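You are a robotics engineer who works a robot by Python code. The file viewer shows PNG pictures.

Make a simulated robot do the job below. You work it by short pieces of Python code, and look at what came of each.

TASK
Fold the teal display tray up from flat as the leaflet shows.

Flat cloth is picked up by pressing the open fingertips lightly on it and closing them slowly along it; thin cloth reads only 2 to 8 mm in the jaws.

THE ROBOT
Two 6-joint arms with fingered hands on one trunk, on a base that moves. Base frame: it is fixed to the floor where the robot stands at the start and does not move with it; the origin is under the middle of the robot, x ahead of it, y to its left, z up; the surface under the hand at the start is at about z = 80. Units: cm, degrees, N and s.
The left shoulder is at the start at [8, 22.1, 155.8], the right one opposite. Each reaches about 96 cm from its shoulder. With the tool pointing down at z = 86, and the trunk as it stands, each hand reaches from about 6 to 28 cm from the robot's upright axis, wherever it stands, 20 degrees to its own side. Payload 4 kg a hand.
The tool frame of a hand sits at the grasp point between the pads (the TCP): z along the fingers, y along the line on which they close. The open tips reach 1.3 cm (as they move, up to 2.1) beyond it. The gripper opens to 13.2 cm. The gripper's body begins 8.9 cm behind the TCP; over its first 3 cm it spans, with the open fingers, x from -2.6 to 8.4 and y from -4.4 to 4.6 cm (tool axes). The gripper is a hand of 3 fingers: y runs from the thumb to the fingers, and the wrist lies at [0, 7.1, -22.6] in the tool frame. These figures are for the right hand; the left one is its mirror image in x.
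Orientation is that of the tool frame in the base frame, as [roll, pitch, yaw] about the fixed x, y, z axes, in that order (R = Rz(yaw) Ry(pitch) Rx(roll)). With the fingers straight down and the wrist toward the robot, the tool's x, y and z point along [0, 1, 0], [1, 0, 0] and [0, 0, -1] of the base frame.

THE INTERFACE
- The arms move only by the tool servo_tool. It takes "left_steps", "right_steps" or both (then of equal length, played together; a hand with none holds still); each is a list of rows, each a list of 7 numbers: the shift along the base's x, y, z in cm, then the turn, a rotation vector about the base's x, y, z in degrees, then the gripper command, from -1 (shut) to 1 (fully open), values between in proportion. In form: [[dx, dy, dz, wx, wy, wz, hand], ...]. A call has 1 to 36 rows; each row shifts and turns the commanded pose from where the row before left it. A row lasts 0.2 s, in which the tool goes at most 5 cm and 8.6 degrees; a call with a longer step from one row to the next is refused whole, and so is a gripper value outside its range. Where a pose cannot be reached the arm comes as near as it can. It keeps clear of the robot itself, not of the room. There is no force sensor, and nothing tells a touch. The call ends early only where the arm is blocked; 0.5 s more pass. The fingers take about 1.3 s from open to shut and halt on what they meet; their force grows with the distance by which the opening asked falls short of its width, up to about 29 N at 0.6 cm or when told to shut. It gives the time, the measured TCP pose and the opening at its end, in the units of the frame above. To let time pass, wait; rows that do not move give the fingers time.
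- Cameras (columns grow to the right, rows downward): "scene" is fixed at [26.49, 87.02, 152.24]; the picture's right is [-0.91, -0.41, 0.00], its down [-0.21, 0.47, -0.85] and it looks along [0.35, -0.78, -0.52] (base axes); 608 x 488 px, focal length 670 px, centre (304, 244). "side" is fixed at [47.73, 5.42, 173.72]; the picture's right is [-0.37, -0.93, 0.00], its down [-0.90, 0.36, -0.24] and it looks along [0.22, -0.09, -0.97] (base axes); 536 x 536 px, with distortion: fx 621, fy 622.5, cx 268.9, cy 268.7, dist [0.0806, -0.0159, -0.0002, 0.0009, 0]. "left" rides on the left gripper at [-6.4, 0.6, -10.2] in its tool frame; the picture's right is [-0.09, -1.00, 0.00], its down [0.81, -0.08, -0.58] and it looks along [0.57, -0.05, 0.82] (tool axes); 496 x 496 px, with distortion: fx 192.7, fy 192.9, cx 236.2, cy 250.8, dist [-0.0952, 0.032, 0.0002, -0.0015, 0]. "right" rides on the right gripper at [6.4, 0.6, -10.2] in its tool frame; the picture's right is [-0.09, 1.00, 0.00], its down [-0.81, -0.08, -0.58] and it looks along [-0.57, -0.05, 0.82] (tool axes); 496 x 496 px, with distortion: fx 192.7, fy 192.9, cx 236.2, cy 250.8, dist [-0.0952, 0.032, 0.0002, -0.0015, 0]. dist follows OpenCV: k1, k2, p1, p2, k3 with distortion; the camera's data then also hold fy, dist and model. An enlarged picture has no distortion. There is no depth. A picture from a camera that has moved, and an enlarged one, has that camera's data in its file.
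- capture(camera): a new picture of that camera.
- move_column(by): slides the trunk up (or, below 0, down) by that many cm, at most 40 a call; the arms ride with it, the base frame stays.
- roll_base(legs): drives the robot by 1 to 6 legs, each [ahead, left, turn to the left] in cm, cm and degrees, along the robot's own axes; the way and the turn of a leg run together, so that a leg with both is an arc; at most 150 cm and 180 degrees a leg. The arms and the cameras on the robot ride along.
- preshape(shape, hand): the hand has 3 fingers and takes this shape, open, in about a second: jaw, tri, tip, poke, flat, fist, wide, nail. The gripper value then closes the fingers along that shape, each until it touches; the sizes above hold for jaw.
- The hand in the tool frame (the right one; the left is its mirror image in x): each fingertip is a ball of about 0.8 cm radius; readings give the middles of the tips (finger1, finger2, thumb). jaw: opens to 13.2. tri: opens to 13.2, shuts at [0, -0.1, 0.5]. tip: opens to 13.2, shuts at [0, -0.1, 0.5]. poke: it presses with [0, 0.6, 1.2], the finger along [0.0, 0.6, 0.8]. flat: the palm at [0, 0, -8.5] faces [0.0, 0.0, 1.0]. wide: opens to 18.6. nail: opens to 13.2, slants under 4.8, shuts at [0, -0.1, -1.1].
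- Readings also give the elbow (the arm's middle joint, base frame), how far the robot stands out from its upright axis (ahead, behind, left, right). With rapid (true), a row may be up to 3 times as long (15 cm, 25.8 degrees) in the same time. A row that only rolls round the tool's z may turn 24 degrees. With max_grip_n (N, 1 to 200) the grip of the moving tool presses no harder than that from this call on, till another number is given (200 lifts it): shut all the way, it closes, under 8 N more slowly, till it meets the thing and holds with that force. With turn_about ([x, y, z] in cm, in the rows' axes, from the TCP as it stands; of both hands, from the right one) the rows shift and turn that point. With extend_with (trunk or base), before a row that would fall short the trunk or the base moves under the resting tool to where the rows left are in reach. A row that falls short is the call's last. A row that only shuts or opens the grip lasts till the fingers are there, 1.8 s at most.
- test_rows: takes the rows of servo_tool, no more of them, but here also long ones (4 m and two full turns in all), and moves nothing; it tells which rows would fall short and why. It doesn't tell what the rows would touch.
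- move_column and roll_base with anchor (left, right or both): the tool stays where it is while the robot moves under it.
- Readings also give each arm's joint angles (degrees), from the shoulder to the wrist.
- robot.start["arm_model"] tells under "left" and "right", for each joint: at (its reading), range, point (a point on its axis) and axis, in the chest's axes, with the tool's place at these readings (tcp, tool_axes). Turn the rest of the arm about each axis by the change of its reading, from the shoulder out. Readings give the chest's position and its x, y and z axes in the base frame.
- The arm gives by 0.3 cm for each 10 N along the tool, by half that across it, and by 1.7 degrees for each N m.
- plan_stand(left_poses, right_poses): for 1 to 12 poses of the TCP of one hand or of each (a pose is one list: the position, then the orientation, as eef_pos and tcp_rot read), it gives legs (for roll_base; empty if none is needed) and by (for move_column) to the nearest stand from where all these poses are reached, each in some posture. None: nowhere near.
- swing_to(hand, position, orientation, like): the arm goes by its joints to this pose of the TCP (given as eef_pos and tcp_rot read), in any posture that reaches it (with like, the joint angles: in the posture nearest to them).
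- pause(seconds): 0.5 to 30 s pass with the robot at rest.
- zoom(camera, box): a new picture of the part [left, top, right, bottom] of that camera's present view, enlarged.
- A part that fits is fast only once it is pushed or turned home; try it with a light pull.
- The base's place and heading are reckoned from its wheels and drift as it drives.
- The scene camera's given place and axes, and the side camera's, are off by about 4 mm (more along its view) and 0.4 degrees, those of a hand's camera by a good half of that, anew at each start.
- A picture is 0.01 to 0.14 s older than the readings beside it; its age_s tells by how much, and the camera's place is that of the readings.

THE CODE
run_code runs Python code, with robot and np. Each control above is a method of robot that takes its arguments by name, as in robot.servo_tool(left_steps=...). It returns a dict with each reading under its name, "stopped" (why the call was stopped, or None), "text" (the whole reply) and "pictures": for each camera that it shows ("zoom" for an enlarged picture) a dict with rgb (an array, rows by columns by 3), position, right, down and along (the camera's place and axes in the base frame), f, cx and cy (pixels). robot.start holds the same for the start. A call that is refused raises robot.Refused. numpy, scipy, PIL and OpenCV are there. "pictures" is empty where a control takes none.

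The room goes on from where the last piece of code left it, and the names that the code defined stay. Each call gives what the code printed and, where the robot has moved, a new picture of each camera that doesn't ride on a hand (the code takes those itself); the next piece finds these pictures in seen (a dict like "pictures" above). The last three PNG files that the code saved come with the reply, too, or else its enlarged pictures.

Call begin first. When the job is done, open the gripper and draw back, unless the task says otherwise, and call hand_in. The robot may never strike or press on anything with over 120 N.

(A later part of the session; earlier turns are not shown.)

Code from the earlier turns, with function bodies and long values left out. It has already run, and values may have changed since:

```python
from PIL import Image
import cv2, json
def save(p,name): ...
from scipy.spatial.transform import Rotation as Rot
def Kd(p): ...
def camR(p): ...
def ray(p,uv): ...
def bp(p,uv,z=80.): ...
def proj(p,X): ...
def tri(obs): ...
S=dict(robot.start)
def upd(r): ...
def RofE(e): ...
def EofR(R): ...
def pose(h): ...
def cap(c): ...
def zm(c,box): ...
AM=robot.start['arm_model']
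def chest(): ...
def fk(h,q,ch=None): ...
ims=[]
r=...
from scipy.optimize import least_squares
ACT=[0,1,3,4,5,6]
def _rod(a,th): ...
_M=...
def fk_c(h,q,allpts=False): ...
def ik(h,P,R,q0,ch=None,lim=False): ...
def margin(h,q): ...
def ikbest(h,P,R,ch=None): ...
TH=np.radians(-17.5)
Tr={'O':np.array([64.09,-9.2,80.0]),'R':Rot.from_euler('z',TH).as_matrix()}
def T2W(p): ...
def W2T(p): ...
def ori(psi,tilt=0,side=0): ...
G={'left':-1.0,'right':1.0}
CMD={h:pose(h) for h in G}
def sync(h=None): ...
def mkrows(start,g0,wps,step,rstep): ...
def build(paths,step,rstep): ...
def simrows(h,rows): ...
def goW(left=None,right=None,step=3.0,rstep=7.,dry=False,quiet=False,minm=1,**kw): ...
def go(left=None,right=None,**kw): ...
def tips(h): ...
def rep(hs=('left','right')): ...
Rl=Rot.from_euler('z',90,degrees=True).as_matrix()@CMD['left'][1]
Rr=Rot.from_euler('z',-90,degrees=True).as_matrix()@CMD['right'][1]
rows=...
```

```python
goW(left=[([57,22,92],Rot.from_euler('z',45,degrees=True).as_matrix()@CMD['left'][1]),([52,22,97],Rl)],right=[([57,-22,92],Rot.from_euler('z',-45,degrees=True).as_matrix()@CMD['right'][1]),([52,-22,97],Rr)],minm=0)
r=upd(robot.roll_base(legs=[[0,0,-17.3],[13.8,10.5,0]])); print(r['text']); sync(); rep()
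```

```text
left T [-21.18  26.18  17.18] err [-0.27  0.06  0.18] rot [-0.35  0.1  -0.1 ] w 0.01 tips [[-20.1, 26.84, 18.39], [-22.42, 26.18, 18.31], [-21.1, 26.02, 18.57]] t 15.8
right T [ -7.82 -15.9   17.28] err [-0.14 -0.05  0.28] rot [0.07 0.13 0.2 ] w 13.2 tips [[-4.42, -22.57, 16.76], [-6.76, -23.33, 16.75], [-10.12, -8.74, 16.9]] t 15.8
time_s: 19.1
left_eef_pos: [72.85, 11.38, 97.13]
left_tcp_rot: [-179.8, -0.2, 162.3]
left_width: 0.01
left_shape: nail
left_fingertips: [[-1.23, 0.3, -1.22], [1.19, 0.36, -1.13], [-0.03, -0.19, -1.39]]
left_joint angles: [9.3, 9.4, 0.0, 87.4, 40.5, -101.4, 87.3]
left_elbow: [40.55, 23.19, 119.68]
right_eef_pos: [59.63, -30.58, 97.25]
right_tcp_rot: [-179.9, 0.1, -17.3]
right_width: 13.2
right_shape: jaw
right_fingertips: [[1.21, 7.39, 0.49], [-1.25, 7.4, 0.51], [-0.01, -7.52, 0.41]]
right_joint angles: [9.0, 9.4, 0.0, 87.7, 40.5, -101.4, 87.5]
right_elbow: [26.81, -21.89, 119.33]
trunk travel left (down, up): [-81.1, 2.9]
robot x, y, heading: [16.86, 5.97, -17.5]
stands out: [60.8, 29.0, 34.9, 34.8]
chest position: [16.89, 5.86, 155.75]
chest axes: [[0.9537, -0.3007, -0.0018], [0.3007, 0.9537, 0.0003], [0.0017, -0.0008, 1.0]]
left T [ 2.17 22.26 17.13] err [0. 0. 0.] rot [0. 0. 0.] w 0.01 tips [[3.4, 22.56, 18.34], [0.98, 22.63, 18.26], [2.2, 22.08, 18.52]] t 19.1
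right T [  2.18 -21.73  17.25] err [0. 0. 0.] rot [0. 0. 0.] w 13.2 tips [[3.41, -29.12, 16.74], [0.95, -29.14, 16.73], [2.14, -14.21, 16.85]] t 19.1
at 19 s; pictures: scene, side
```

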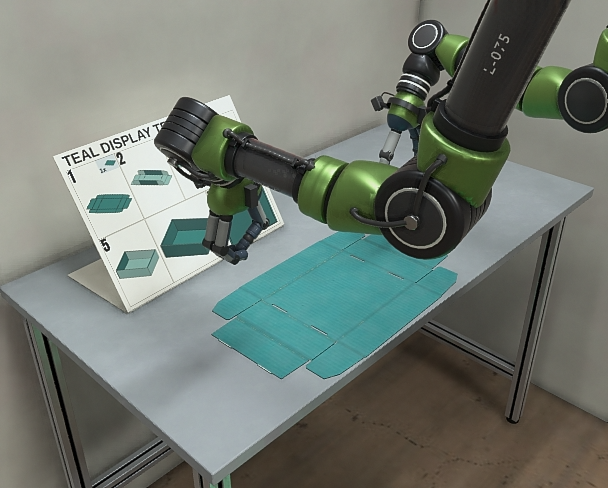

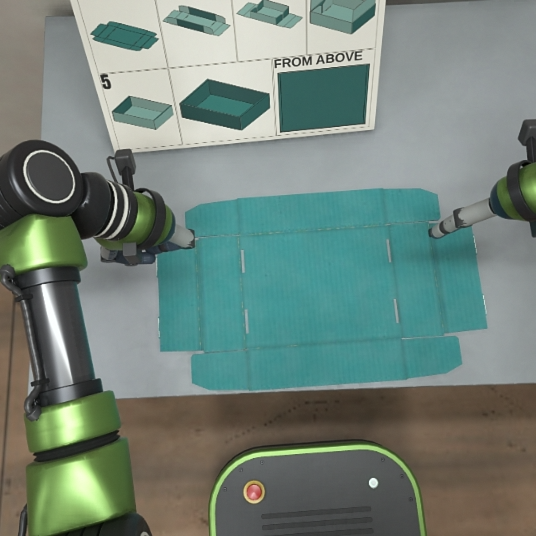

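```python
DIM=dict(a=8.9,b=11.68,h=6.15,be=11.85,he=6.15,sp=0.55,hi=6.05,t=0.15)
def model(F=0,N=0,ears=(0,0,0,0),L=(0,0,0),Rr=(0,0,0)):
    "ears: FL,FR,NL,NR ; returns dict of polygons in tray frame"
    d=DIM;a,b,h=d['a'],d['b'],d['h'];z0=d['t'];out={}
    out['base']=np.array([[a,b,z0],[a,-b,z0],[-a,-b,z0],[-a,b,z0]])
    for i,(su,sv) in enumerate([(1,1),(1,-1),(-1,1),(-1,-1)]):
        out['slot%d'%i]=np.array([[su*2.86,sv*11.23,z0],[su*6.57,sv*11.23,z0],[su*6.57,sv*11.6,z0],[su*2.86,sv*11.6,z0]])
    k=0
    for nm,su,th in(('F',1,F),('N',-1,N)):
        th=np.radians(th); e=np.array([su*np.cos(th),0,np.sin(th)]); n=np.array([-su*np.sin(th),0,np.cos(th)])
        o=np.array([su*a,0,z0]); v=np.array([0,1.,0])
        out[nm]=np.array([o+b*v,o+b*v+h*e,o-b*v+h*e,o-b*v])
        for s,sv in(('L',1),('R',-1)):
            ph=np.radians(ears[k]);k+=1; w=sv*v*np.cos(ph)+n*np.sin(ph)
            out[nm+s]=np.array([o+sv*b*v+ss*e+tt*w for ss,tt in[(0.12,0),(0.15,8.0),(0.55,8.39),(4.45,8.39),(5.65,5.8),(6.0,0)]])
    for nm,sv,an in(('L',1,L),('R',-1,Rr)):
        o=np.array([0,sv*d['be'],z0]);u=np.array([1.,0,0]);c=np.radians(np.cumsum(an))
        for j,(ln,w0,w1) in enumerate([(d['he'],9.0,9.0),(d['sp'],8.62,8.62),(d['hi'],8.62,8.35)]):
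            e=np.array([0,sv*np.cos(c[j]),np.sin(c[j])]); o2=o+ln*e
            out[nm+str(j)]=np.array([o+w0*u,o2+w1*u,o2-w1*u,o-w0*u]); o=o2
        for su in(1,-1): out[nm+'tab%d'%su]=np.array([o+su*3.0*u,o+su*3.2*u+.2*e,o+su*6.2*u+.2*e,o+su*6.4*u])
    return out
def T2Wn(X): return Tr['O']+np.array(X)@Tr['R'].T
def overlay(p,m,extra=None,col=(255,0,0),sc=1):
    im=np.ascontiguousarray(p['rgb']).copy()
    if sc!=1: im=cv2.resize(im,None,fx=sc,fy=sc,interpolation=cv2.INTER_CUBIC)
    for k,poly in m.items():
        X=np.vstack([np.linspace(poly[i],poly[(i+1)%len(poly)],8) for i in range(len(poly))])
        Xw=T2Wn(X); c=(Xw-p['position'])@camR(p).T
        ok=(c[:,2]>0.5)&(np.hypot(c[:,0],c[:,1])<2.0*c[:,2])
        uv=(proj(p,Xw)+0.5)*sc-0.5
        for i in range(len(uv)-1):
            if ok[i] and ok[i+1]: cv2.line(im,tuple((uv[i]*16).astype(int)),tuple((uv[i+1]*16).astype(int)),col,1,cv2.LINE_AA,4)
    if extra is not None:
        for X in np.array(extra).reshape(-1,3):
            uv=(proj(p,T2W(X))[0]+.5)*sc-.5; cv2.circle(im,tuple((uv*16).astype(int)),32,(255,255,0),1,cv2.LINE_AA,4)
    return im
def sv_(ims,name):
    if not isinstance(ims,list): ims=[ims]
    ims=[i['rgb'] if isinstance(i,dict) else i for i in ims]
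    H=max(i.shape[0] for i in ims)
    Image.fromarray(np.hstack([np.pad(i,((0,H-i.shape[0]),(0,0),(0,0))) for i in ims])).save(name)
go(left=[([4,8,13],ori(90))],right=[([4,-20,13],ori(-90))])
cl1=cap('left');cr1=cap('right')
sv_(overlay(cl1,model(),tips('left'),sc=2),'a.png');sv_(overlay(cr1,model(),tips('right'),sc=2),'b.png')
```

```text
left T [ 4.02  7.96 13.01] err [ 0.02 -0.04  0.01] rot [-0.2  0.2 -0.2] w 0.01 tips [[5.26, 8.26, 14.22], [2.84, 8.33, 14.14], [4.06, 7.77, 14.4]] t 23.2
right T [  3.96 -19.91  12.89] err [-0.04  0.09 -0.11] rot [0.2 0.2 0.2] w 13.2 tips [[5.19, -27.29, 12.37], [2.73, -27.31, 12.36], [3.92, -12.39, 12.51]] t 23.2
at 23 s; pictures: scene, side, a.png, b.png
```

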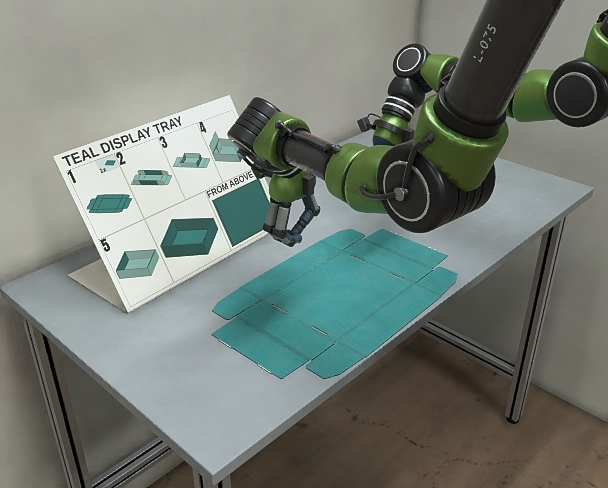

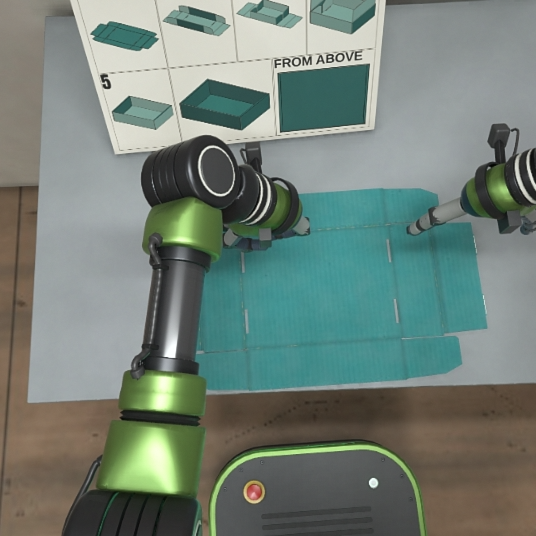

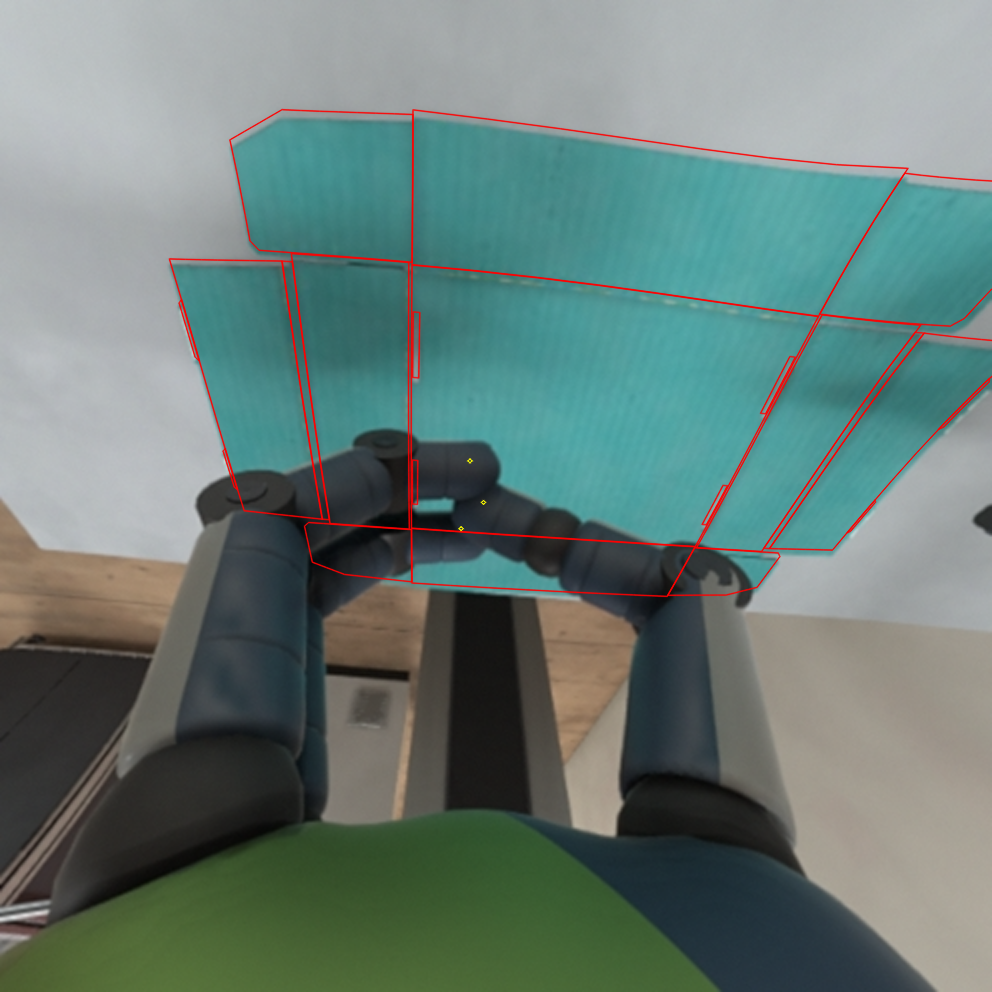

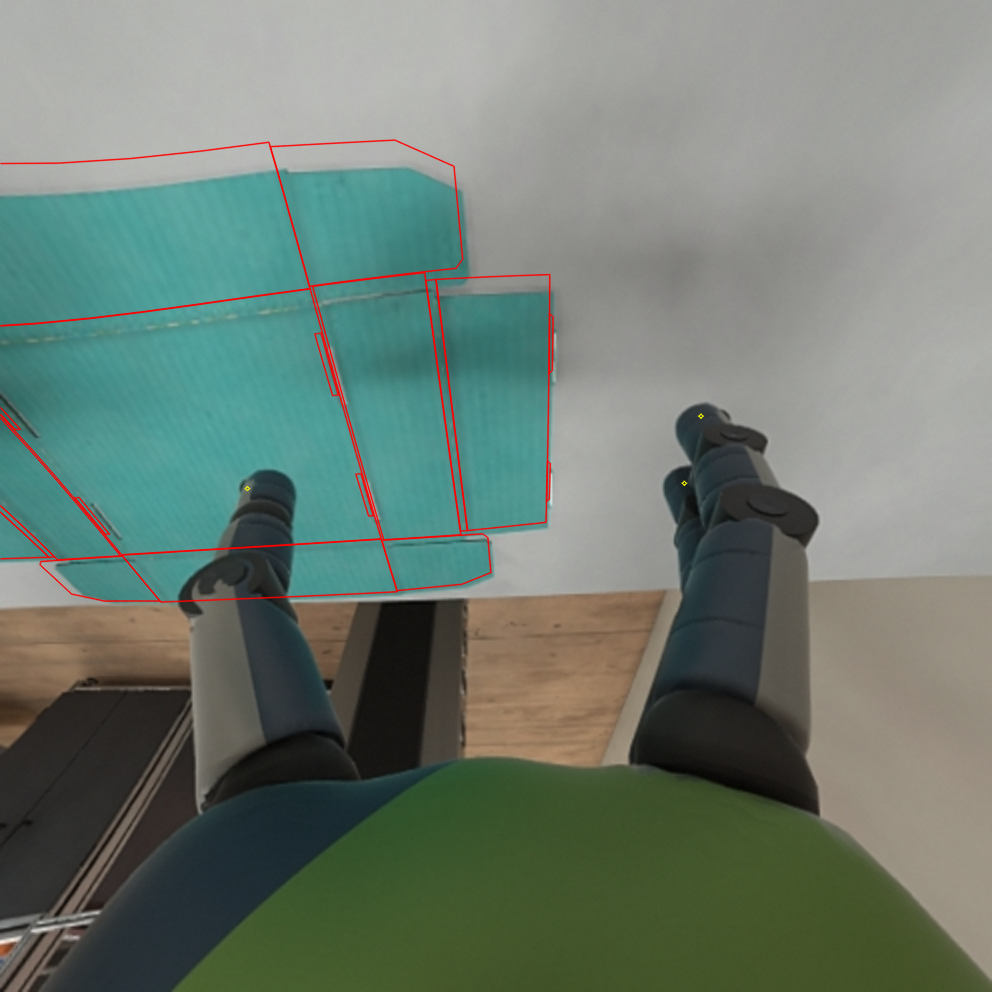

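```python
r=upd(robot.move_column(by=-4)); sync()
go(left=[([0,22,14],ori(90))],right=[([0,-22,14],ori(-90))],quiet=True)
r=upd(robot.move_column(by=-7)); sync(); print(S['chest position'])
r=upd(robot.preshape(shape='jaw',hand='left')); G['left']=1.0
obs=[]
def grab(h):
    p=cap(h); obs.append((h,p,pose(h),np.array(S[h+'_fingertips'])))
go(left=[([0,22,10],ori(90))],right=[([0,-22,10],ori(-90))])
grab('left');grab('right')
go(left=[([6,14,8],ori(100))],right=[([6,-14,8],ori(-100))]);grab('left');grab('right')
go(left=[([-8,16,7],ori(90))],right=[([-8,-16,7],ori(-90))]);grab('left');grab('right')
go(left=[([0,18,10],ori(150))],right=[([0,-18,10],ori(-150))],dry=True)
go(left=[([4,18,8],ori(45))],right=[([4,-18,8],ori(-45))],dry=True)
```

```text
[16.96, 5.78, 144.81]
left T [ 0.2  22.07 10.03] err [0.2  0.07 0.03] rot [-0.  -0.1 -0.2] w 13.14 tips [[1.5, 29.36, 9.54], [-0.94, 29.36, 9.56], [0.17, 14.51, 9.63]] t 32.5
right T [  0.24 -22.06   9.89] err [ 0.24 -0.06 -0.11] rot [0.2 0.1 0.4] w 13.2 tips [[1.5, -29.44, 9.37], [-0.96, -29.46, 9.36], [0.18, -14.54, 9.51]] t 32.5
left T [ 6.28 14.15  8.  ] err [0.28 0.15 0.  ] rot [ 0.02 -0.1  -0.1 ] w 13.14 tips [[6.28, 21.55, 7.51], [3.84, 21.23, 7.47], [7.58, 6.71, 7.6]] t 33.9
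right T [  6.07 -14.07   7.87] err [ 0.07 -0.07 -0.13] rot [0.17 0.38 0.2 ] w 13.2 tips [[6.0, -21.55, 7.36], [3.58, -21.14, 7.36], [7.34, -6.65, 7.47]] t 33.9
left T [-7.77 15.89  7.1 ] err [ 0.23 -0.11  0.1 ] rot [ 0.1 -0.5  0. ] w 13.14 tips [[-6.49, 23.18, 6.63], [-8.95, 23.28, 6.57], [-7.77, 8.33, 6.69]] t 35.5
right T [ -7.87 -15.92   7.  ] err [0.13 0.08 0.  ] rot [0.1 0.  0.1] w 13.2 tips [[-6.64, -23.31, 6.5], [-9.1, -23.32, 6.48], [-7.89, -8.4, 6.6]] t 35.5
left rows 9 margin 19.8 [  1.7   -6.08   0.   106.86  40.01 -95.2  100.83]
right rows 9 margin 19.5 [  2.18  -6.05   0.   106.84  40.07 -95.5  100.46]
left rows 7 margin -7.2 [   0.87   20.39    0.     74.98   31.94 -122.2    55.  ]
right rows 7 margin -7.4 [   1.19   20.41    0.     74.96   31.79 -122.37   54.67]
at 35 s; pictures: scene, side
```

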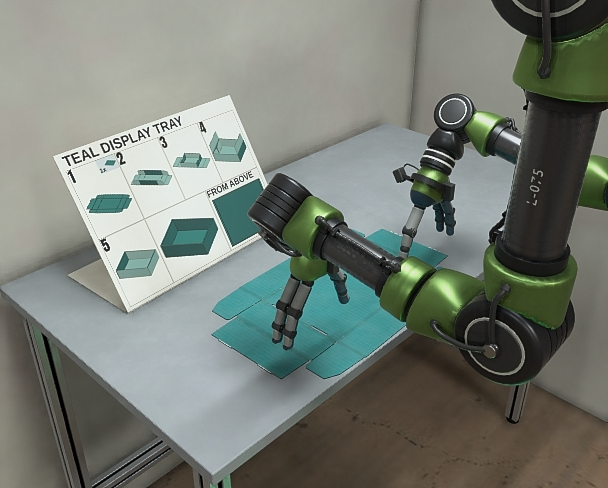

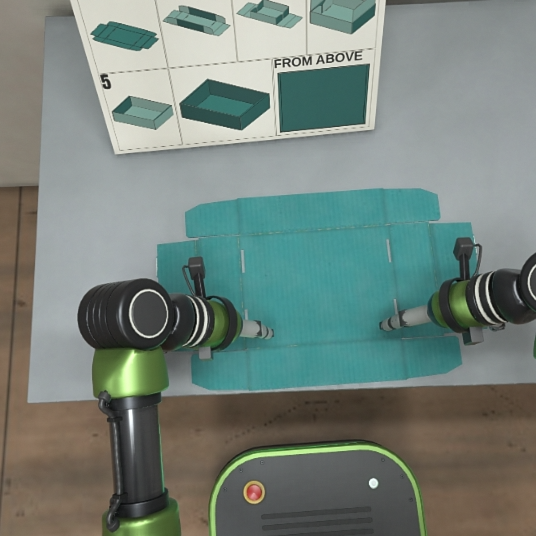

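```python
go(left=[([-2,18,9],ori(150))],right=[([-2,-18,9],ori(-150))]);grab('left');grab('right')
go(left=[([-2,18,9],ori(120)),([-4,18,8],ori(60,20))],right=[([-2,-18,9],ori(-120)),([-4,-18,8],ori(-60,20))],dry=True)
go(left=[([-2,18,9],ori(120)),([0,16,6],ori(65))],right=[([-2,-18,9],ori(-120)),([0,-16,6],ori(-65))]);grab('left');grab('right')
go(left=[([-4,30,12],ori(90))],right=[([-4,-30,12],ori(-90))]);grab('left');grab('right')
fs=zm('side',[140,110,500,470]); fc=zm('scene',[195,190,475,415])
def outline():
    q=[(15.07,0),(15.07,11.68),(14.9,11.68),(14.55,17.48),(13.35,20.07),(9.45,20.07),None,(8.62,20.6),(8.35,24.6),(6.4,24.6),None,(3.0,24.6),(0,24.6)]
    segs=[]
    for su in(1,-1):
        for s in(1,-1):
            for p0,p1 in zip(q[:-1],q[1:]):
                if p0 is None or p1 is None: continue
                p0=np.array(p0)*[su,s];p1=np.array(p1)*[su,s];L=np.linalg.norm(p1-p0)
                if L<1: continue
                d=(p1-p0)/L; n=np.array([d[1],-d[0]])*su*s
                for t in np.arange(0.4,L-0.39,0.5): segs.append((np.r_[p0+d*t,0.15],np.r_[n,0]))
    return np.array([s[0] for s in segs]),np.array([s[1] for s in segs])
OP,ON=outline()
from scipy.ndimage import map_coordinates
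def tealness(rgb):
    f=rgb.astype(float)+1; return (0.5*(f[...,1]+f[...,2])-f[...,0])
def findedges(p,Xw,Nw,rng=10):
    t=tealness(p['rgb']); gray=p['rgb'].astype(float).mean(2); uv=proj(p,Xw); n=proj(p,Xw+0.2*Nw)-uv
    Tw=np.cross([0,0,1],Nw); tg=proj(p,Xw+0.2*Tw)-uv; tg/=np.linalg.norm(tg,axis=1)[:,None]
    nn=np.c_[tg[:,1],-tg[:,0]]; nn*=np.sign((nn*n).sum(1))[:,None]
    c=(Xw-p['position'])@camR(p).T; out=[]; s=np.arange(-rng-4,rng+4.01,0.25)
    for i in range(len(uv)):
        if c[i,2]<2 or np.hypot(*c[i,:2])>1.5*c[i,2]: continue
        P=uv[i]+s[:,None]*nn[i]
        if P.min()<1 or P[:,0].max()>t.shape[1]-2 or P[:,1].max()>t.shape[0]-2: continue
        v=map_coordinates(t,[P[:,1],P[:,0]],order=1); g=map_coordinates(gray,[P[:,1],P[:,0]],order=1)
        hi,lo=np.median(v[:12]),np.median(v[-12:])
        if hi<45 or lo>25 or g[-12:].min()<95: continue
        m=(hi+lo)/2; k=np.where((v[:-1]>m)&(v[1:]<=m))[0]
        if len(k)!=1: continue
        k=k[0]; ss=s[k]+0.25*(v[k]-m)/(v[k]-v[k+1]); out.append((i,uv[i]+ss*nn[i],nn[i]))
    return out
def adj(p,d):
    "camera corrected by d=(dx,dy,dz in cam axes, rotvec deg in cam axes)"
    q=dict(p); R=camR(p).T; q['position']=np.array(p['position'])+R@d[:3]; R2=R@Rot.from_rotvec(d[3:6],degrees=True).as_matrix()
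    q['right'],q['down'],q['along']=R2.T; return q
def blankX(x,P): return (Tr['O']+x[:3])+(1+x[4]/100)*P@(Rot.from_euler('z',x[3],degrees=True).as_matrix()@Tr['R']).T
x=np.zeros(5+12+6*len(obs)); x[:3]=[-0.6,0,0]
def camk(x,k):
    h,p=obs[k][:2]; return adj(p,x[5+6*(h=='right'):11+6*(h=='right')]+x[17+6*k:23+6*k])
for rng in(12,6,4):
    E=[findedges(camk(x,k),blankX(x,OP),ON@Tr['R'].T,rng) for k in range(len(obs))]
    def res(x):
        r=[]
        for k,e in enumerate(E):
            if not e: continue
            uv=proj(camk(x,k),blankX(x,OP[[a[0] for a in e]])); r.append(((uv-np.array([a[1] for a in e]))*np.array([a[2] for a in e])).sum(1)/1.5)
        r.append(x[5:17]/np.tile([.25]*3+[.25]*3,2)); r.append(x[17:]/np.tile([.05]*3+[.15]*3,len(obs))); r.append([x[4]/0.7,x[2]/0.5])
        return np.concatenate(r)
    o=least_squares(res,x,loss='soft_l1'); x=o.x; print([len(e) for e in E],np.std(o.fun[:sum(map(len,E))])*1.5)
print(x[:5],x[5:11],x[11:17]); print(x[17:].reshape(-1,6))
```

```text
left T [-1.89 17.99  9.07] err [ 0.11 -0.01  0.07] rot [-0.17  0.1   0.1 ] w 13.14 tips [[-7.58, 22.73, 8.58], [-8.89, 20.65, 8.54], [4.66, 14.22, 8.67]] t 37.7
right T [ -1.82 -18.03   8.82] err [ 0.18 -0.03 -0.18] rot [ 0.3   0.29 -0.1 ] w 13.2 tips [[-7.63, -22.76, 8.33], [-8.86, -20.64, 8.33], [4.69, -14.27, 8.4]] t 37.7
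left rows 14 margin 4.7 [  -7.86    0.09    0.    103.5    19.76 -110.33   73.71]
right rows 14 margin 4.5 [  -7.32    0.02    0.    103.57   19.71 -110.52   73.17]
left T [ 0.07 16.07  5.98] err [ 0.07  0.07 -0.02] rot [ 0.1  -0.27  0.2 ] w 13.14 tips [[4.29, 22.15, 5.52], [2.09, 23.27, 5.47], [-3.11, 9.21, 5.55]] t 40.9
right T [  0.1  -15.97   5.94] err [ 0.1   0.03 -0.06] rot [-0.13  0.27 -0.  ] w 13.2 tips [[4.31, -22.16, 5.44], [2.09, -23.21, 5.44], [-3.09, -9.16, 5.53]] t 40.9
left rows 6 margin -2.0 [  21.38    4.97    0.    102.51   42.19 -117.02   85.32]
Traceback (most recent call last):
  File "code12", line 5, in <module>
    go(left=[([-4,30,12],ori(90))],right=[([-4,-30,12],ori(-90))]);grab('left');grab('right')
    ~~^^^^^^^^^^^^^^^^^^^^^^^^^^^^^^^^^^^^^^^^^^^^^^^^^^^^^^^^^^^^
  File "code8", line 58, in go
    return goW(cv(left),cv(right),**kw)
  File "code8", line 43, in goW
    if mm<minm and not dry: raise Exception('reach')
                            ^^^^^^^^^^^^^^^^^^^^^^^^
Exception: reach
at 41 s; pictures: scene, side
```

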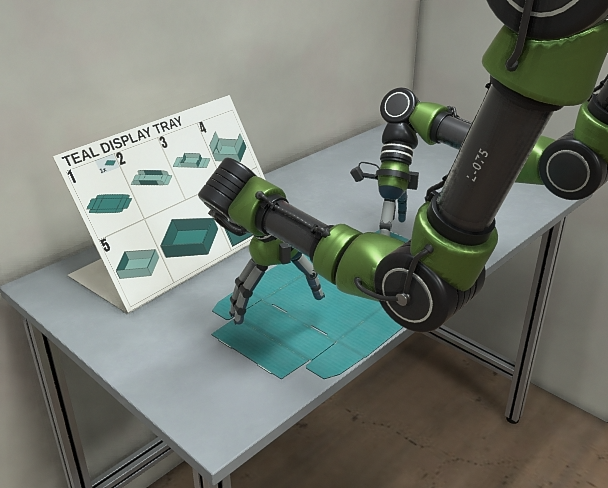

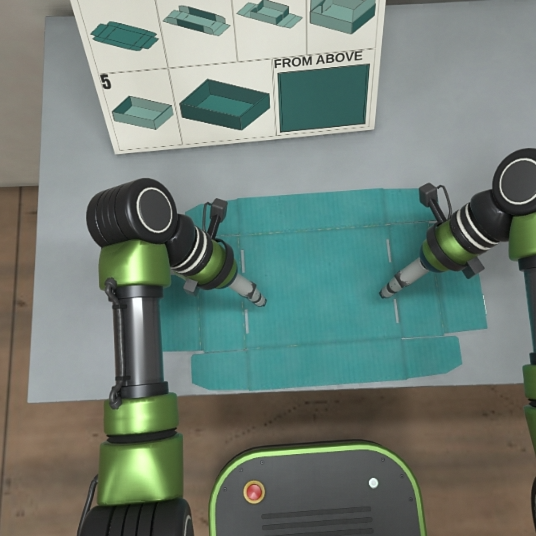

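```python
go(left=[([2,28,9],ori(110))],right=[([2,-28,9],ori(-110))]);grab('left');grab('right')
def outline():
    q=[(15.07,0),(15.07,11.68),(14.9,11.68),(14.55,17.48),(13.35,20.07),(9.45,20.07),None,(8.52,20.6),(8.35,24.6),(6.4,24.6),None,(3.0,24.6),(0,24.6)]
    segs=[]
    for su in(1,-1):
        for s in(1,-1):
            for p0,p1 in zip(q[:-1],q[1:]):
                if p0 is None or p1 is None: continue
                p0=np.array(p0)*[su,s];p1=np.array(p1)*[su,s];L=np.linalg.norm(p1-p0)
                if L<1: continue
                d=(p1-p0)/L; n=np.array([d[1],-d[0]])*su*s
                for t in np.arange(0.4,L-0.39,0.5): segs.append((np.r_[p0+d*t,0.15],np.r_[n,0]))
    return np.array([s[0] for s in segs]),np.array([s[1] for s in segs])
OP,ON=outline()
from scipy.ndimage import map_coordinates
def tealness(rgb):
    f=rgb.astype(float)+1; return (0.5*(f[...,1]+f[...,2])-f[...,0])
def findedges(p,Xw,Nw,rng=10):
    t=tealness(p['rgb']); gray=p['rgb'].astype(float).mean(2); uv=proj(p,Xw); n=proj(p,Xw+0.2*Nw)-uv
    Tw=np.cross([0,0,1],Nw); tg=proj(p,Xw+0.2*Tw)-uv; tg/=np.linalg.norm(tg,axis=1)[:,None]
    nn=np.c_[tg[:,1],-tg[:,0]]; nn*=np.sign((nn*n).sum(1))[:,None]
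    c=(Xw-p['position'])@camR(p).T; out=[]; s=np.arange(-rng-4,rng+4.01,0.25)
    for i in range(len(uv)):
        if c[i,2]<2 or np.hypot(*c[i,:2])>1.5*c[i,2]: continue
        P=uv[i]+s[:,None]*nn[i]
        if P.min()<1 or P[:,0].max()>t.shape[1]-2 or P[:,1].max()>t.shape[0]-2: continue
        v=map_coordinates(t,[P[:,1],P[:,0]],order=1); g=map_coordinates(gray,[P[:,1],P[:,0]],order=1)
        hi,lo=np.median(v[:12]),np.median(v[-12:])
        if hi<45 or lo>25 or g[-12:].min()<95: continue
        m=(hi+lo)/2; k=np.where((v[:-1]>m)&(v[1:]<=m))[0]
        if len(k)!=1: continue
        k=k[0]; ss=s[k]+0.25*(v[k]-m)/(v[k]-v[k+1]); out.append((i,uv[i]+ss*nn[i],nn[i]))
    return out
def adj(p,d):
    q=dict(p); R=camR(p).T; q['position']=np.array(p['position'])+R@d[:3]; R2=R@Rot.from_rotvec(d[3:6],degrees=True).as_matrix()
    q['right'],q['down'],q['along']=R2.T; return q
def blankX(x,P): return (Tr['O']+x[:3])+(1+x[4]/100)*P@(Rot.from_euler('z',x[3],degrees=True).as_matrix()@Tr['R']).T
x=np.zeros(5+12+6*len(obs)); x[:3]=[-0.6,0,0]
def camk(x,k):
    h,p=obs[k][:2]; return adj(p,x[5+6*(h=='right'):11+6*(h=='right')]+x[17+6*k:23+6*k])
for rng in(12,6,4):
    E=[findedges(camk(x,k),blankX(x,OP),ON@Tr['R'].T,rng) for k in range(len(obs))]
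    def res(x):
        r=[]
        for k,e in enumerate(E):
            if not e: continue
            uv=proj(camk(x,k),blankX(x,OP[[a[0] for a in e]])); r.append(((uv-np.array([a[1] for a in e]))*np.array([a[2] for a in e])).sum(1)/1.5)
        r.append(x[5:17]/np.tile([.25]*3+[.25]*3,2)); r.append(x[17:]/np.tile([.05]*3+[.15]*3,len(obs))); r.append([x[4]/0.7,x[2]/0.5])
        return np.concatenate(r)
    o=least_squares(res,x,loss='soft_l1'); x=o.x; print([len(e) for e in E],np.std(o.fun[:sum(map(len,E))])*1.5)
print(x[:5],x[5:11],x[11:17]); print(x[17:].reshape(-1,6))
```

```text
left T [ 2.21 28.04  9.12] err [0.21 0.04 0.12] rot [-0.09 -0.03 -0.1 ] w 13.14 tips [[0.85, 35.44, 8.61], [-1.42, 34.59, 8.58], [4.77, 20.93, 8.73]] t 42.7
right T [  1.96 -27.87   8.81] err [-0.04  0.13 -0.19] rot [ 0.38  0.18 -0.1 ] w 13.2 tips [[0.56, -35.22, 8.27], [-1.76, -34.39, 8.27], [4.54, -20.8, 8.44]] t 42.7
[86, 84, 123, 100, 60, 59, 170, 183, 67, 53, 118, 92] 0.8700006349798045
[83, 89, 124, 105, 60, 68, 173, 194, 64, 56, 120, 97] 0.24363967726728858
[84, 89, 124, 105, 61, 69, 176, 195, 71, 57, 120, 98] 0.21963075029444973
[-0.42  0.03  0.   -0.04 -0.06] [ 0.   -0.06  0.2  -0.06 -0.18 -0.24] [-0.14 -0.03 -0.63  0.21 -0.02 -0.1 ]
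[[-0.02 -0.01 -0.01  0.05 -0.01 -0.07]
 [-0.    0.01  0.02  0.    0.03  0.05]
 [ 0.01 -0.02  0.03  0.12 -0.09  0.01]
 [ 0.06 -0.02 -0.03  0.09  0.09  0.02]
 [-0.04  0.01 -0.01  0.   -0.08 -0.01]
 [ 0.01  0.06  0.01 -0.22  0.02  0.04]
 [-0.    0.   -0.01 -0.09  0.05 -0.  ]
 [-0.02 -0.01  0.05  0.06 -0.06 -0.01]
 [ 0.03  0.01 -0.02 -0.06  0.06  0.  ]
 [-0.04 -0.02 -0.02  0.09 -0.08 -0.03]
 [ 0.02  0.01  0.03 -0.04  0.    0.  ]
 [ 0.01 -0.   -0.03 -0.03 -0.   -0.16]]
at 43 s; pictures: scene, side
```

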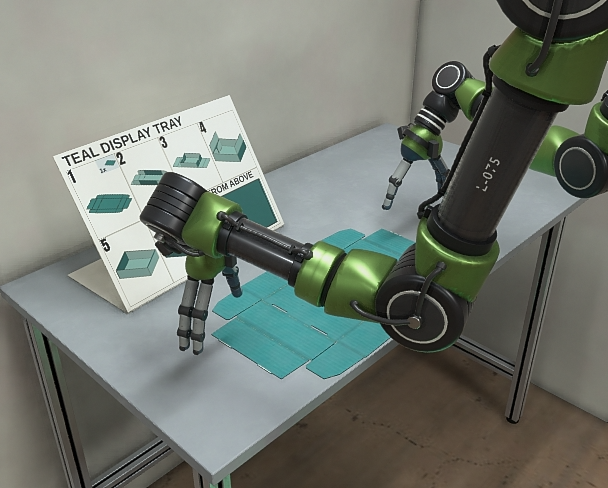

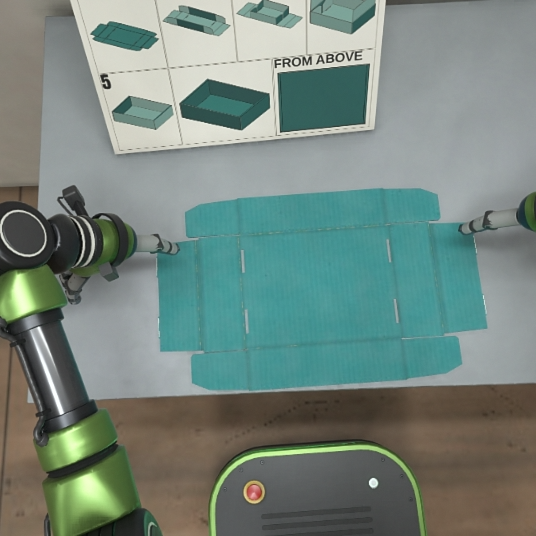

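```python
CORR={'left':x[5:11].copy(),'right':x[11:17].copy()}
Tr['O']=Tr['O']+x[:3]; Tr['R']=Rot.from_euler('z',x[3],degrees=True).as_matrix()@Tr['R']
raw={'side':[robot.zoom(camera='side',box=[140,110,500,470])['pictures']['zoom']],'scene':[robot.zoom(camera='scene',box=[195,190,475,415])['pictures']['zoom']]}
for c in raw:
    d=np.zeros(6)
    for rng in(14,6,4):
        E=[findedges(adj(p,d),T2Wn(OP-[0,0,0.05]),ON@Tr['R'].T,rng) for p in raw[c]]
        def res(d):
            r=[]
            for p,e in zip(raw[c],E):
                uv=proj(adj(p,d),T2Wn(OP[[a[0] for a in e]]-[0,0,0.05])); r.append(((uv-np.array([a[1] for a in e]))*np.array([a[2] for a in e])).sum(1)/2)
            r.append(d/np.array([.5,.5,.7,.4,.4,.4])); return np.concatenate(r)
        o=least_squares(res,d,loss='soft_l1'); d=o.x
    print(c,len(E[0]),np.std(o.fun[:-6])*2,d); CORR[c]=d
def cap(c): return adj(robot.capture(camera=c)['pictures'][c],CORR[c])
def zm(c,box): return adj(robot.zoom(camera=c,box=[int(b) for b in box])['pictures']['zoom'],CORR[c])
FIX={c:adj(robot.start['pictures'][c],CORR[c]) for c in('side','scene')}
def zat(c,p,half):
    "zoom camera c about tray point p, half-width in px"
    cam=FIX[c] if c in FIX else cap(c); u,v=proj(cam,T2W(p))[0]; H,Wd=cam['rgb'].shape[:2]; hv=half*H/Wd
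    u=np.clip(u,half,Wd-half);v=np.clip(v,hv,H-hv)
    return zm(c,[u-half,v-hv,u+half,v+hv])
tp=np.vstack([tips('left'),tips('right')])
sv_([overlay(zat('side',(0,0,0),230),model(),tp),overlay(zat('scene',(0,0,0),160),model(),tp)],'a.png')
import pickle; pickle.dump((CORR,Tr),open('cal.pk','wb'))
Tr0={k:v.copy() for k,v in Tr.items()}
```

```text
side 187 0.11102526983767218 [ 0.1   0.17 -0.01 -0.17  0.02  0.22]
scene 122 0.1757777731949798 [-0.32 -0.14 -0.66  0.26 -0.3   0.  ]
at 43 s; pictures: a.png
```

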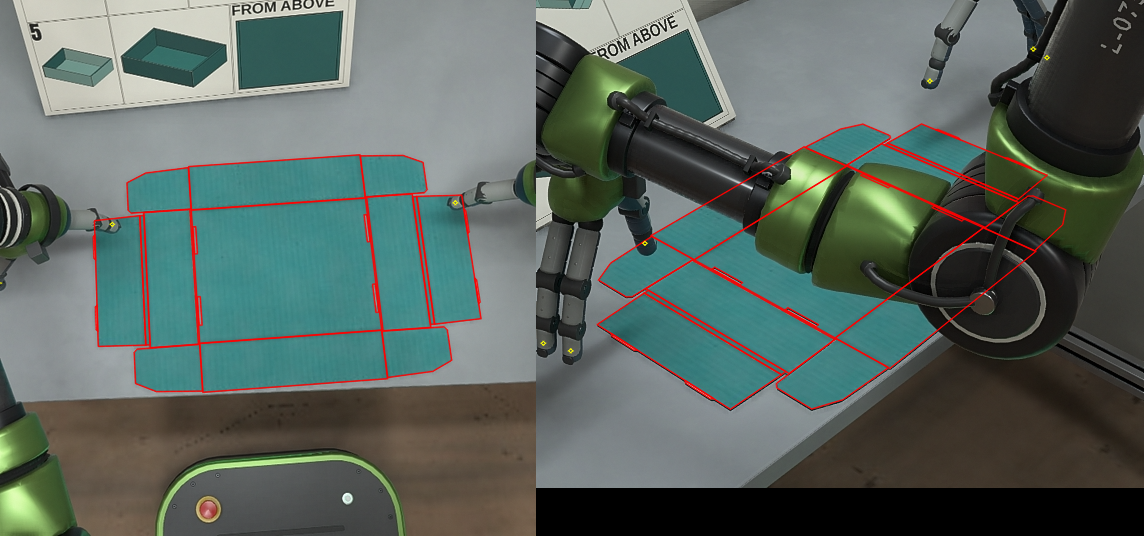

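```python
upd(robot.preshape(shape='nail',hand='left')); G['left']=1.0
def tipoff(h,which):
    f=np.array(S[h+'_fingertips']); return {'th':f[2],'f':(f[0]+f[1])/2,'f1':f[0],'f2':f[1],'mid':(f[2]+(f[0]+f[1])/2)/2}[which]
def at(off,p,R,g=None): return (np.array(p,float)-R@np.array(off,float),R,g)
go(left=[([2,20,9],ori(140),-0.3)],right=[([0,-15,6],ori(-90),-0.4)])
go(left=[([2,20,9],ori(140),-0.3)]*3,right=[([0,-15,6],ori(-90),-0.4)]*3)
print(S['left_fingertips'],S['right_fingertips'])
TH_=tipoff('left','th')
for psi in (180,170):
  R=ori(psi,5)
  go(left=[at(TH_,[16.5,4,6],R),at(TH_,[16.5,4,1],R),at(TH_,[14,4,1],R),at(TH_,[12,4,5],R),at(TH_,[5,4,5],R)],dry=True)
```

```text
left T [ 2.12 20.01  9.01] err [0.12 0.01 0.01] rot [0.26 0.31 0.04] w 5.4 tips [[0.45, 23.02, 9.85], [-1.13, 21.14, 9.78], [4.74, 17.85, 9.69]] t 45.2
right T [  0.02 -14.93   5.91] err [ 0.02  0.07 -0.09] rot [-0.1   0.2   0.14] w 4.32 tips [[1.24, -17.94, 5.32], [-1.11, -17.97, 5.43], [0.04, -12.07, 5.49]] t 45.2
left T [ 2.11 20.03  8.99] err [ 0.11  0.03 -0.01] rot [ 0.12  0.29 -0.06] w 4.63 tips [[0.53, 22.89, 10.0], [-1.02, 21.08, 10.08], [4.55, 18.0, 10.12]] t 46.0
right T [  0.03 -14.95   5.91] err [ 0.03  0.05 -0.09] rot [-0.    0.2   0.14] w 4.05 tips [[1.25, -17.65, 5.42], [-1.18, -17.64, 5.42], [0.04, -12.09, 5.5]] t 46.0
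[[-1.17, 3.06, -1.0], [1.21, 3.08, -1.08], [-0.02, -3.17, -1.15]] [[1.22, 2.71, 0.48], [-1.21, 2.69, 0.49], [0.02, -2.86, 0.41]]
left rows 15 margin -36.8 [-25.66   6.5    0.    88.39 -16.04 -63.63 208.75]
left rows 15 margin -23.7 [-23.8    5.73   0.    89.34  -8.93 -61.23 195.7 ]
at 46 s; pictures: scene, side
```

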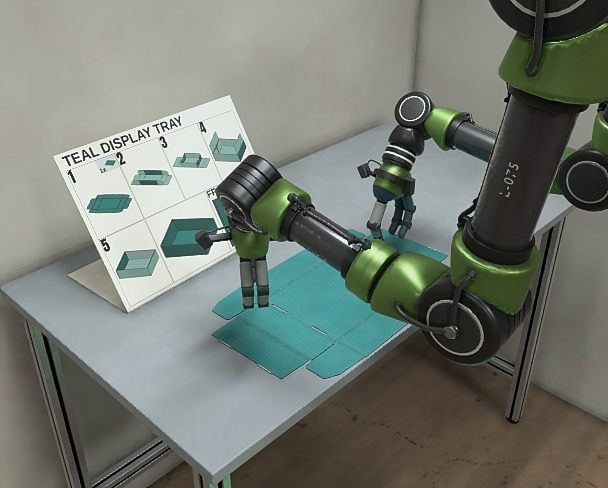

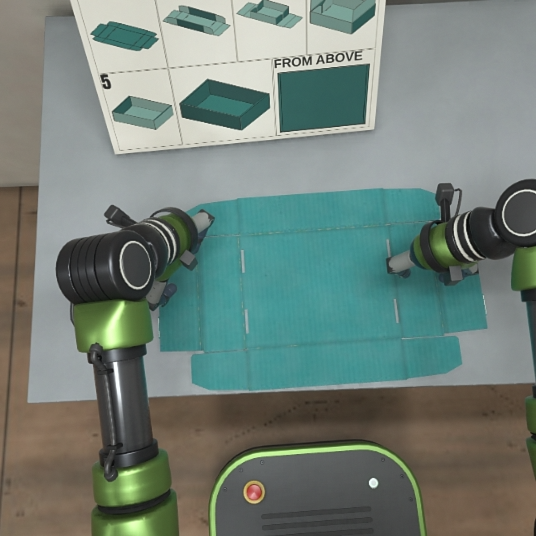

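```python
def jpath(h,qs,n=24):
    q0=np.array(S[h+'_joint angles']); P0,R0=fk(h,q0); dP=CMD[h][0]-P0; w=[]
    for q1 in qs:
        q1=np.array(q1,float)
        for t in np.linspace(0,1,n+1)[1:]:
            P,R=fk(h,q0+(q1-q0)*t); w.append((P+dP,R))
        q0=q1
    return w
def ikq(h,p,R,j7=None,j5=0):
    q0=np.array(S[h+'_joint angles']); 
    if j7 is not None: q0[6]=j7;q0[4]=j5;q0[5]=-70
    q,e=ik(h,T2W(p),Tr['R']@R,q0); return q,e,margin(h,q)
q1,e,m=ikq('left',[2,10,12],ori(180),-155); print(q1,e,m,S['left_joint angles'])
qa,_,_=ikq('left',[-8,20,14],ori(140)); qb=qa.copy(); qb[6]=-155
w=jpath('left',[qa,qb,q1],12)
for P,R in w: print(W2T(P),(Tr['R'].T@R)[:,2])
```

```text
[ -18.68    1.63    0.    106.49  -12.6   -70.17 -161.14] 0.0004971902408162186 10.85550957808033 [3.3, 0.2, 0.0, 103.5, 27.1, -74.1, 136.1]
[ 1.2  20.    9.32] [ 0.  0. -1.]
[ 0.4  20.    9.65] [ 0.  0. -1.]
[-0.41 20.   10.  ] [ 0.  0. -1.]
[-1.22 20.   10.36] [ 0.  0. -1.]
[-2.04 19.99 10.73] [ 0.  0. -1.]
[-2.86 19.99 11.12] [ 0.  0. -1.]
[-3.69 19.98 11.52] [ 0.  0. -1.]
[-4.52 19.97 11.94] [ 0.  0. -1.]
[-5.36 19.96 12.36] [ 0.  0. -1.]
[-6.19 19.95 12.8 ] [ 0. -0. -1.]
[-7.04 19.93 13.26] [ 0. -0. -1.]
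[-7.88 19.92 13.72] [-0. -0. -1.]
[-4.98 22.4  14.25] [ 0.21  0.18 -0.96]
[-1.64 23.63 15.73] [ 0.44  0.26 -0.86]
[ 1.53 23.39 17.9 ] [ 0.67  0.25 -0.7 ]
[ 3.97 21.72 20.37] [ 0.84  0.13 -0.53]
[ 5.24 18.92 22.7 ] [ 0.93 -0.07 -0.37]
[ 5.11 15.5  24.46] [ 0.92 -0.31 -0.24]
[ 3.6  12.06 25.34] [ 0.81 -0.56 -0.18]
[ 0.98  9.24 25.18] [ 0.63 -0.76 -0.19]
[-2.27  7.53 24.01] [ 0.4  -0.88 -0.27]
[-5.57  7.24 22.05] [ 0.16 -0.9  -0.41]
[-8.33  8.43 19.63] [-0.03 -0.81 -0.58]
[-10.04  10.89  17.2 ] [-0.15 -0.64 -0.75]
[-9.09 11.02 16.24] [-0.15 -0.59 -0.79]
[-8.12 11.14 15.37] [-0.15 -0.55 -0.82]
[-7.14 11.22 14.57] [-0.15 -0.5  -0.86]
[-6.15 11.28 13.87] [-0.14 -0.45 -0.88]
[-5.14 11.3  13.25] [-0.13 -0.39 -0.91]
[-4.12 11.27 12.73] [-0.12 -0.34 -0.93]
[-3.09 11.2  12.31] [-0.11 -0.28 -0.95]
[-2.06 11.08 11.99] [-0.09 -0.23 -0.97]
[-1.01 10.89 11.77] [-0.07 -0.17 -0.98]
[ 0.03 10.64 11.65] [-0.05 -0.11 -0.99]
[ 1.08 10.32 11.64] [-0.03 -0.06 -1.  ]
[ 2.12  9.92 11.72] [-0. -0. -1.]
at 46 s; pictures: none, as the robot has not moved
```

```python
goW(left=w,rstep=8,step=4); print(S['left_joint angles'])
go(left=[([2,10,12],ori(180))],right=[([0,-7.5,2.5],ori(-90))])
for z in (1.8,1.5,1.3,1.1):
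    go(right=[([0,-7.5,z],None)],step=0.5); print(S['right_fingertips'])
```

```text
left T [ 2.39 10.02 11.72] err [ 0.27  0.1  -0.01] rot [0.2  0.5  0.04] w 4.64 tips [[-0.66, 11.18, 12.75], [-0.68, 8.8, 12.82], [5.57, 10.03, 12.84]] t 61.4
[-18.9, 1.7, 0.0, 106.3, -12.9, -70.3, -161.1]
left T [ 2.1  10.11 12.02] err [0.1  0.11 0.02] rot [0.2  0.3  0.04] w 4.64 tips [[-0.96, 11.28, 13.04], [-0.98, 8.9, 13.11], [5.27, 10.13, 13.15]] t 62.6
right T [ 0.05 -7.47  2.4 ] err [ 0.05  0.03 -0.1 ] rot [-0.1   0.4   0.14] w 4.09 tips [[1.24, -10.28, 1.93], [-1.18, -10.26, 1.87], [0.06, -4.61, 1.98]] t 62.6
right T [ 0.08 -7.5   1.73] err [ 0.08  0.   -0.07] rot [0.1  0.3  0.14] w 4.09 tips [[1.27, -10.3, 1.26], [-1.15, -10.28, 1.19], [0.09, -4.63, 1.32]] t 63.3
[[1.19, 2.81, 0.46], [-1.23, 2.78, 0.54], [0.02, -2.86, 0.41]]
right T [ 0.07 -7.41  1.65] err [0.07 0.09 0.15] rot [0.1  0.3  0.14] w 4.11 tips [[1.3, -10.12, 1.06], [-1.08, -10.12, 1.13], [0.08, -4.55, 1.24]] t 63.7
[[1.22, 2.71, 0.58], [-1.16, 2.71, 0.52], [0.02, -2.86, 0.41]]
right T [ 0.08 -7.4   1.67] err [0.08 0.1  0.37] rot [0.2  0.3  0.14] w 3.96 tips [[1.29, -10.14, 1.2], [-1.04, -10.21, 1.12], [0.09, -4.54, 1.27]] t 64.3
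[[1.21, 2.74, 0.45], [-1.12, 2.81, 0.54], [0.02, -2.86, 0.41]]
right T [ 0.09 -7.39  1.69] err [0.09 0.11 0.59] rot [-0.    0.2   0.14] w 3.86 tips [[1.3, -10.12, 1.23], [-1.03, -10.2, 1.15], [0.1, -4.53, 1.28]] t 64.8
[[1.21, 2.74, 0.45], [-1.12, 2.81, 0.54], [0.02, -2.86, 0.41]]
at 65 s; pictures: scene, side
```

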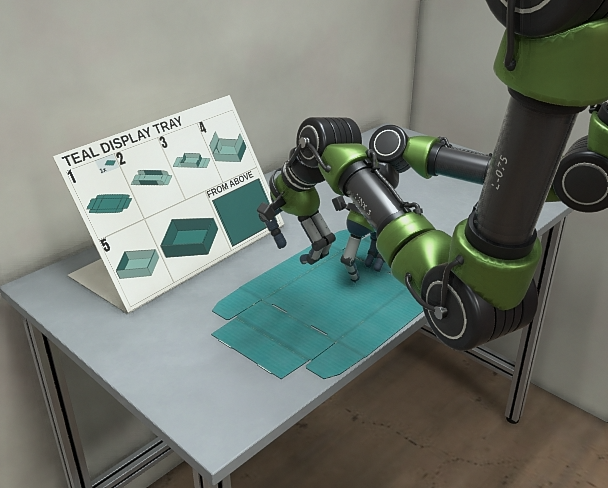

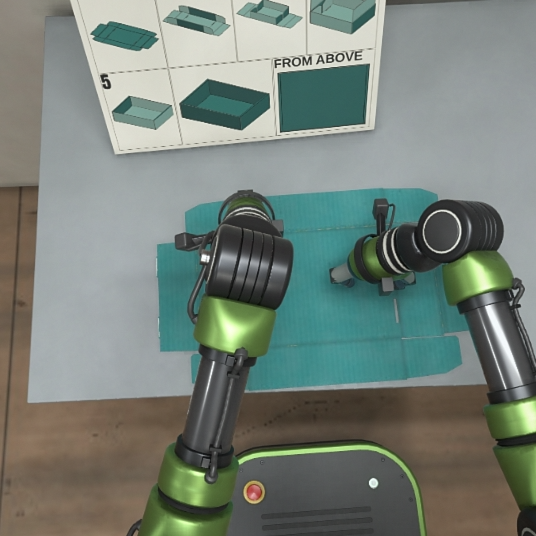

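```python
go(right=[([0,-7.5,1.25],None)],step=0.5)
TH_=tipoff('left','th'); R=ori(180,5)
go(left=[at(TH_,[16.5,5,6],R),at(TH_,[16.5,5,1.8],R)],step=2)
for z in (1.4,1.2,1.0,0.85):
    go(left=[at(TH_,[16.5,5,z],R)],step=0.5); print(S['left_fingertips'])
sv_([zat('scene',(15,5,2),45),zat('left',(15.5,5,0.5),70),zat('right',(15.5,5,0.5),50)],'a.png')
```

```text
right T [ 0.1  -7.39  1.68] err [0.1  0.11 0.43] rot [-0.1   0.3   0.14] w 3.94 tips [[1.31, -10.13, 1.23], [-1.02, -10.14, 1.21], [0.11, -4.53, 1.26]] t 65.2
left T [13.35  5.16  0.91] err [ 0.11  0.18 -0.02] rot [ 0.2   0.4  -0.06] w 4.64 tips [[10.4, 6.33, 2.19], [10.38, 3.95, 2.27], [16.61, 5.18, 1.75]] t 67.9
left T [13.32  4.95  0.42] err [ 0.08 -0.03 -0.11] rot [ 0.2   0.4  -0.06] w 4.64 tips [[10.37, 6.12, 1.7], [10.36, 3.74, 1.78], [16.59, 4.97, 1.26]] t 68.4
[[-1.17, 3.06, -1.0], [1.21, 3.08, -1.08], [-0.02, -3.17, -1.15]]
left T [13.34  4.9   0.25] err [ 0.1  -0.08 -0.08] rot [ 0.2   0.4  -0.06] w 4.64 tips [[10.39, 6.07, 1.53], [10.37, 3.69, 1.61], [16.6, 4.91, 1.09]] t 69.0
[[-1.17, 3.06, -1.0], [1.21, 3.08, -1.08], [-0.02, -3.17, -1.15]]
left T [13.42  4.97  0.17] err [ 0.18 -0.01  0.04] rot [ 0.2   0.3  -0.06] w 4.64 tips [[10.47, 6.14, 1.45], [10.45, 3.76, 1.52], [16.68, 4.99, 1.02]] t 69.8
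[[-1.17, 3.06, -1.0], [1.21, 3.08, -1.08], [-0.02, -3.17, -1.15]]
left T [13.48  4.95  0.07] err [ 0.24 -0.03  0.09] rot [ 0.2  -0.   -0.06] w 4.65 tips [[10.52, 6.12, 1.33], [10.5, 3.74, 1.41], [16.64, 4.94, 0.97]] t 70.6
[[-1.17, 3.06, -1.0], [1.21, 3.08, -1.08], [0.0, -3.07, -1.18]]
at 71 s; pictures: scene, side, a.png
```

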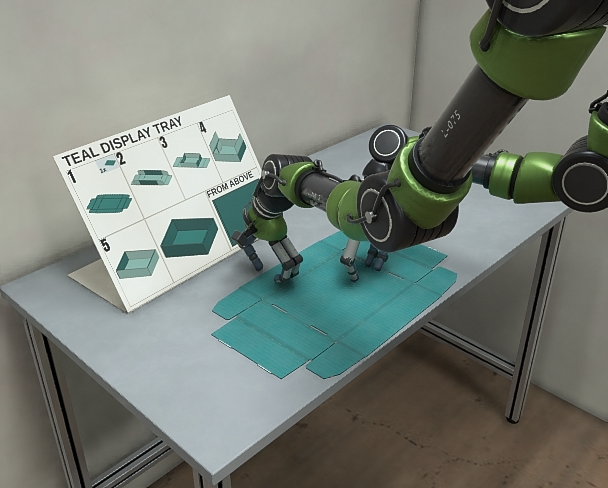

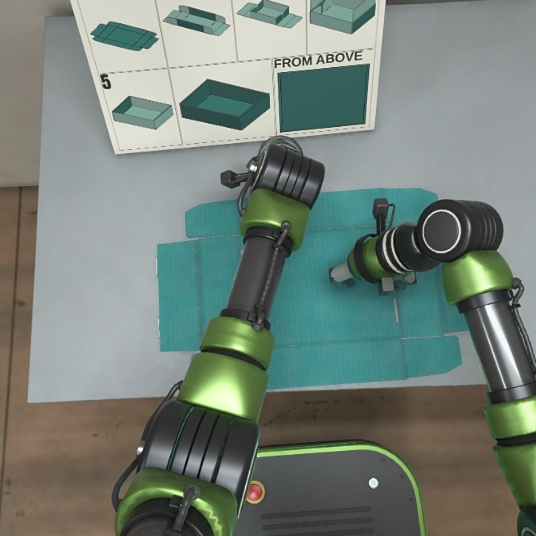

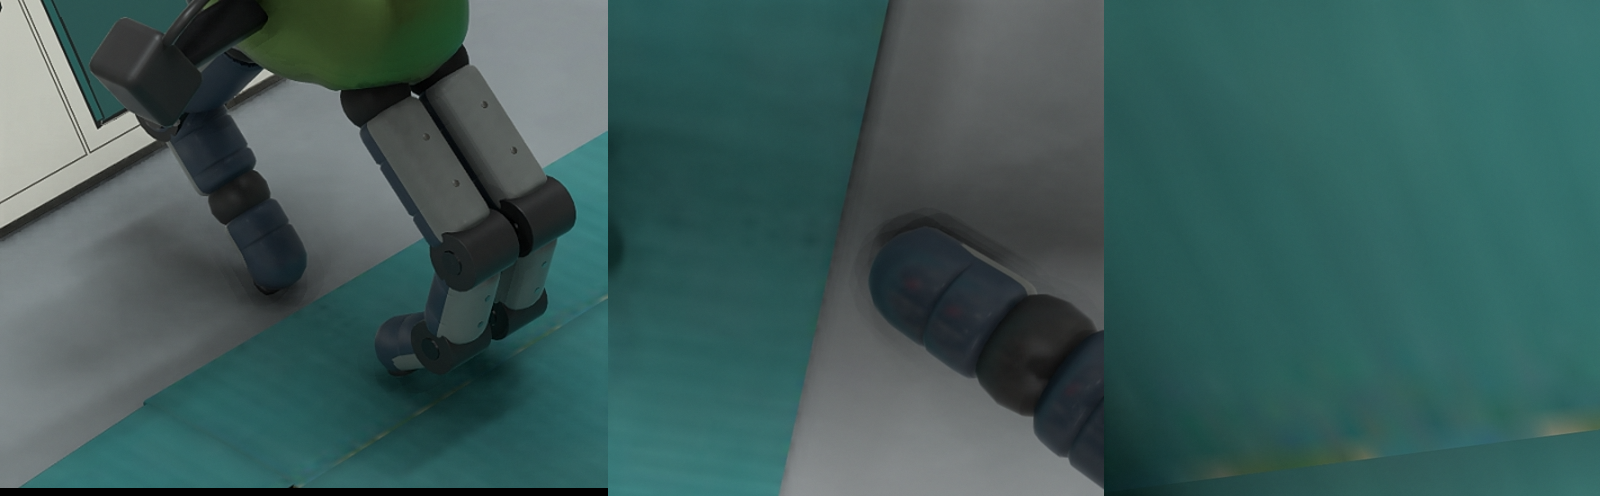

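```python
ims=[]
for u in (15.4,15.0,14.6):
    go(left=[at(TH_,[u,5,0.88],R)],step=0.3); print(S['left_fingertips'])
    ims.append(zat('scene',(15,5,1),22))
sv_(ims,'a.png')
sv_([overlay(zat('side',(5,0,0),170),model()),zat('left',(15.0,5,0.5),50)],'b.png')
```

```text
left T [12.33  5.09  0.17] err [0.19 0.11 0.16] rot [ 0.2  -0.1  -0.06] w 4.75 tips [[9.37, 6.26, 1.43], [9.36, 3.88, 1.5], [15.7, 5.1, 1.04]] t 72.0
[[-1.17, 3.06, -1.0], [1.21, 3.08, -1.08], [-0.01, -3.28, -1.16]]
left T [11.93  5.04  0.27] err [0.19 0.06 0.26] rot [ 0.2  -0.   -0.06] w 4.67 tips [[8.97, 6.21, 1.53], [8.96, 3.83, 1.61], [15.09, 5.05, 1.24]] t 73.0
[[-1.17, 3.06, -1.0], [1.21, 3.08, -1.08], [-0.02, -3.06, -1.24]]
left T [11.82  4.97  0.21] err [ 0.48 -0.01  0.2 ] rot [ 0.1  -0.3   0.14] w 4.8 tips [[8.85, 6.13, 1.46], [8.84, 3.75, 1.53], [15.38, 4.96, 1.0]] t 74.0
[[-1.17, 3.06, -1.0], [1.21, 3.08, -1.08], [0.02, -3.49, -1.08]]
at 74 s; pictures: scene, side, a.png, b.png
```

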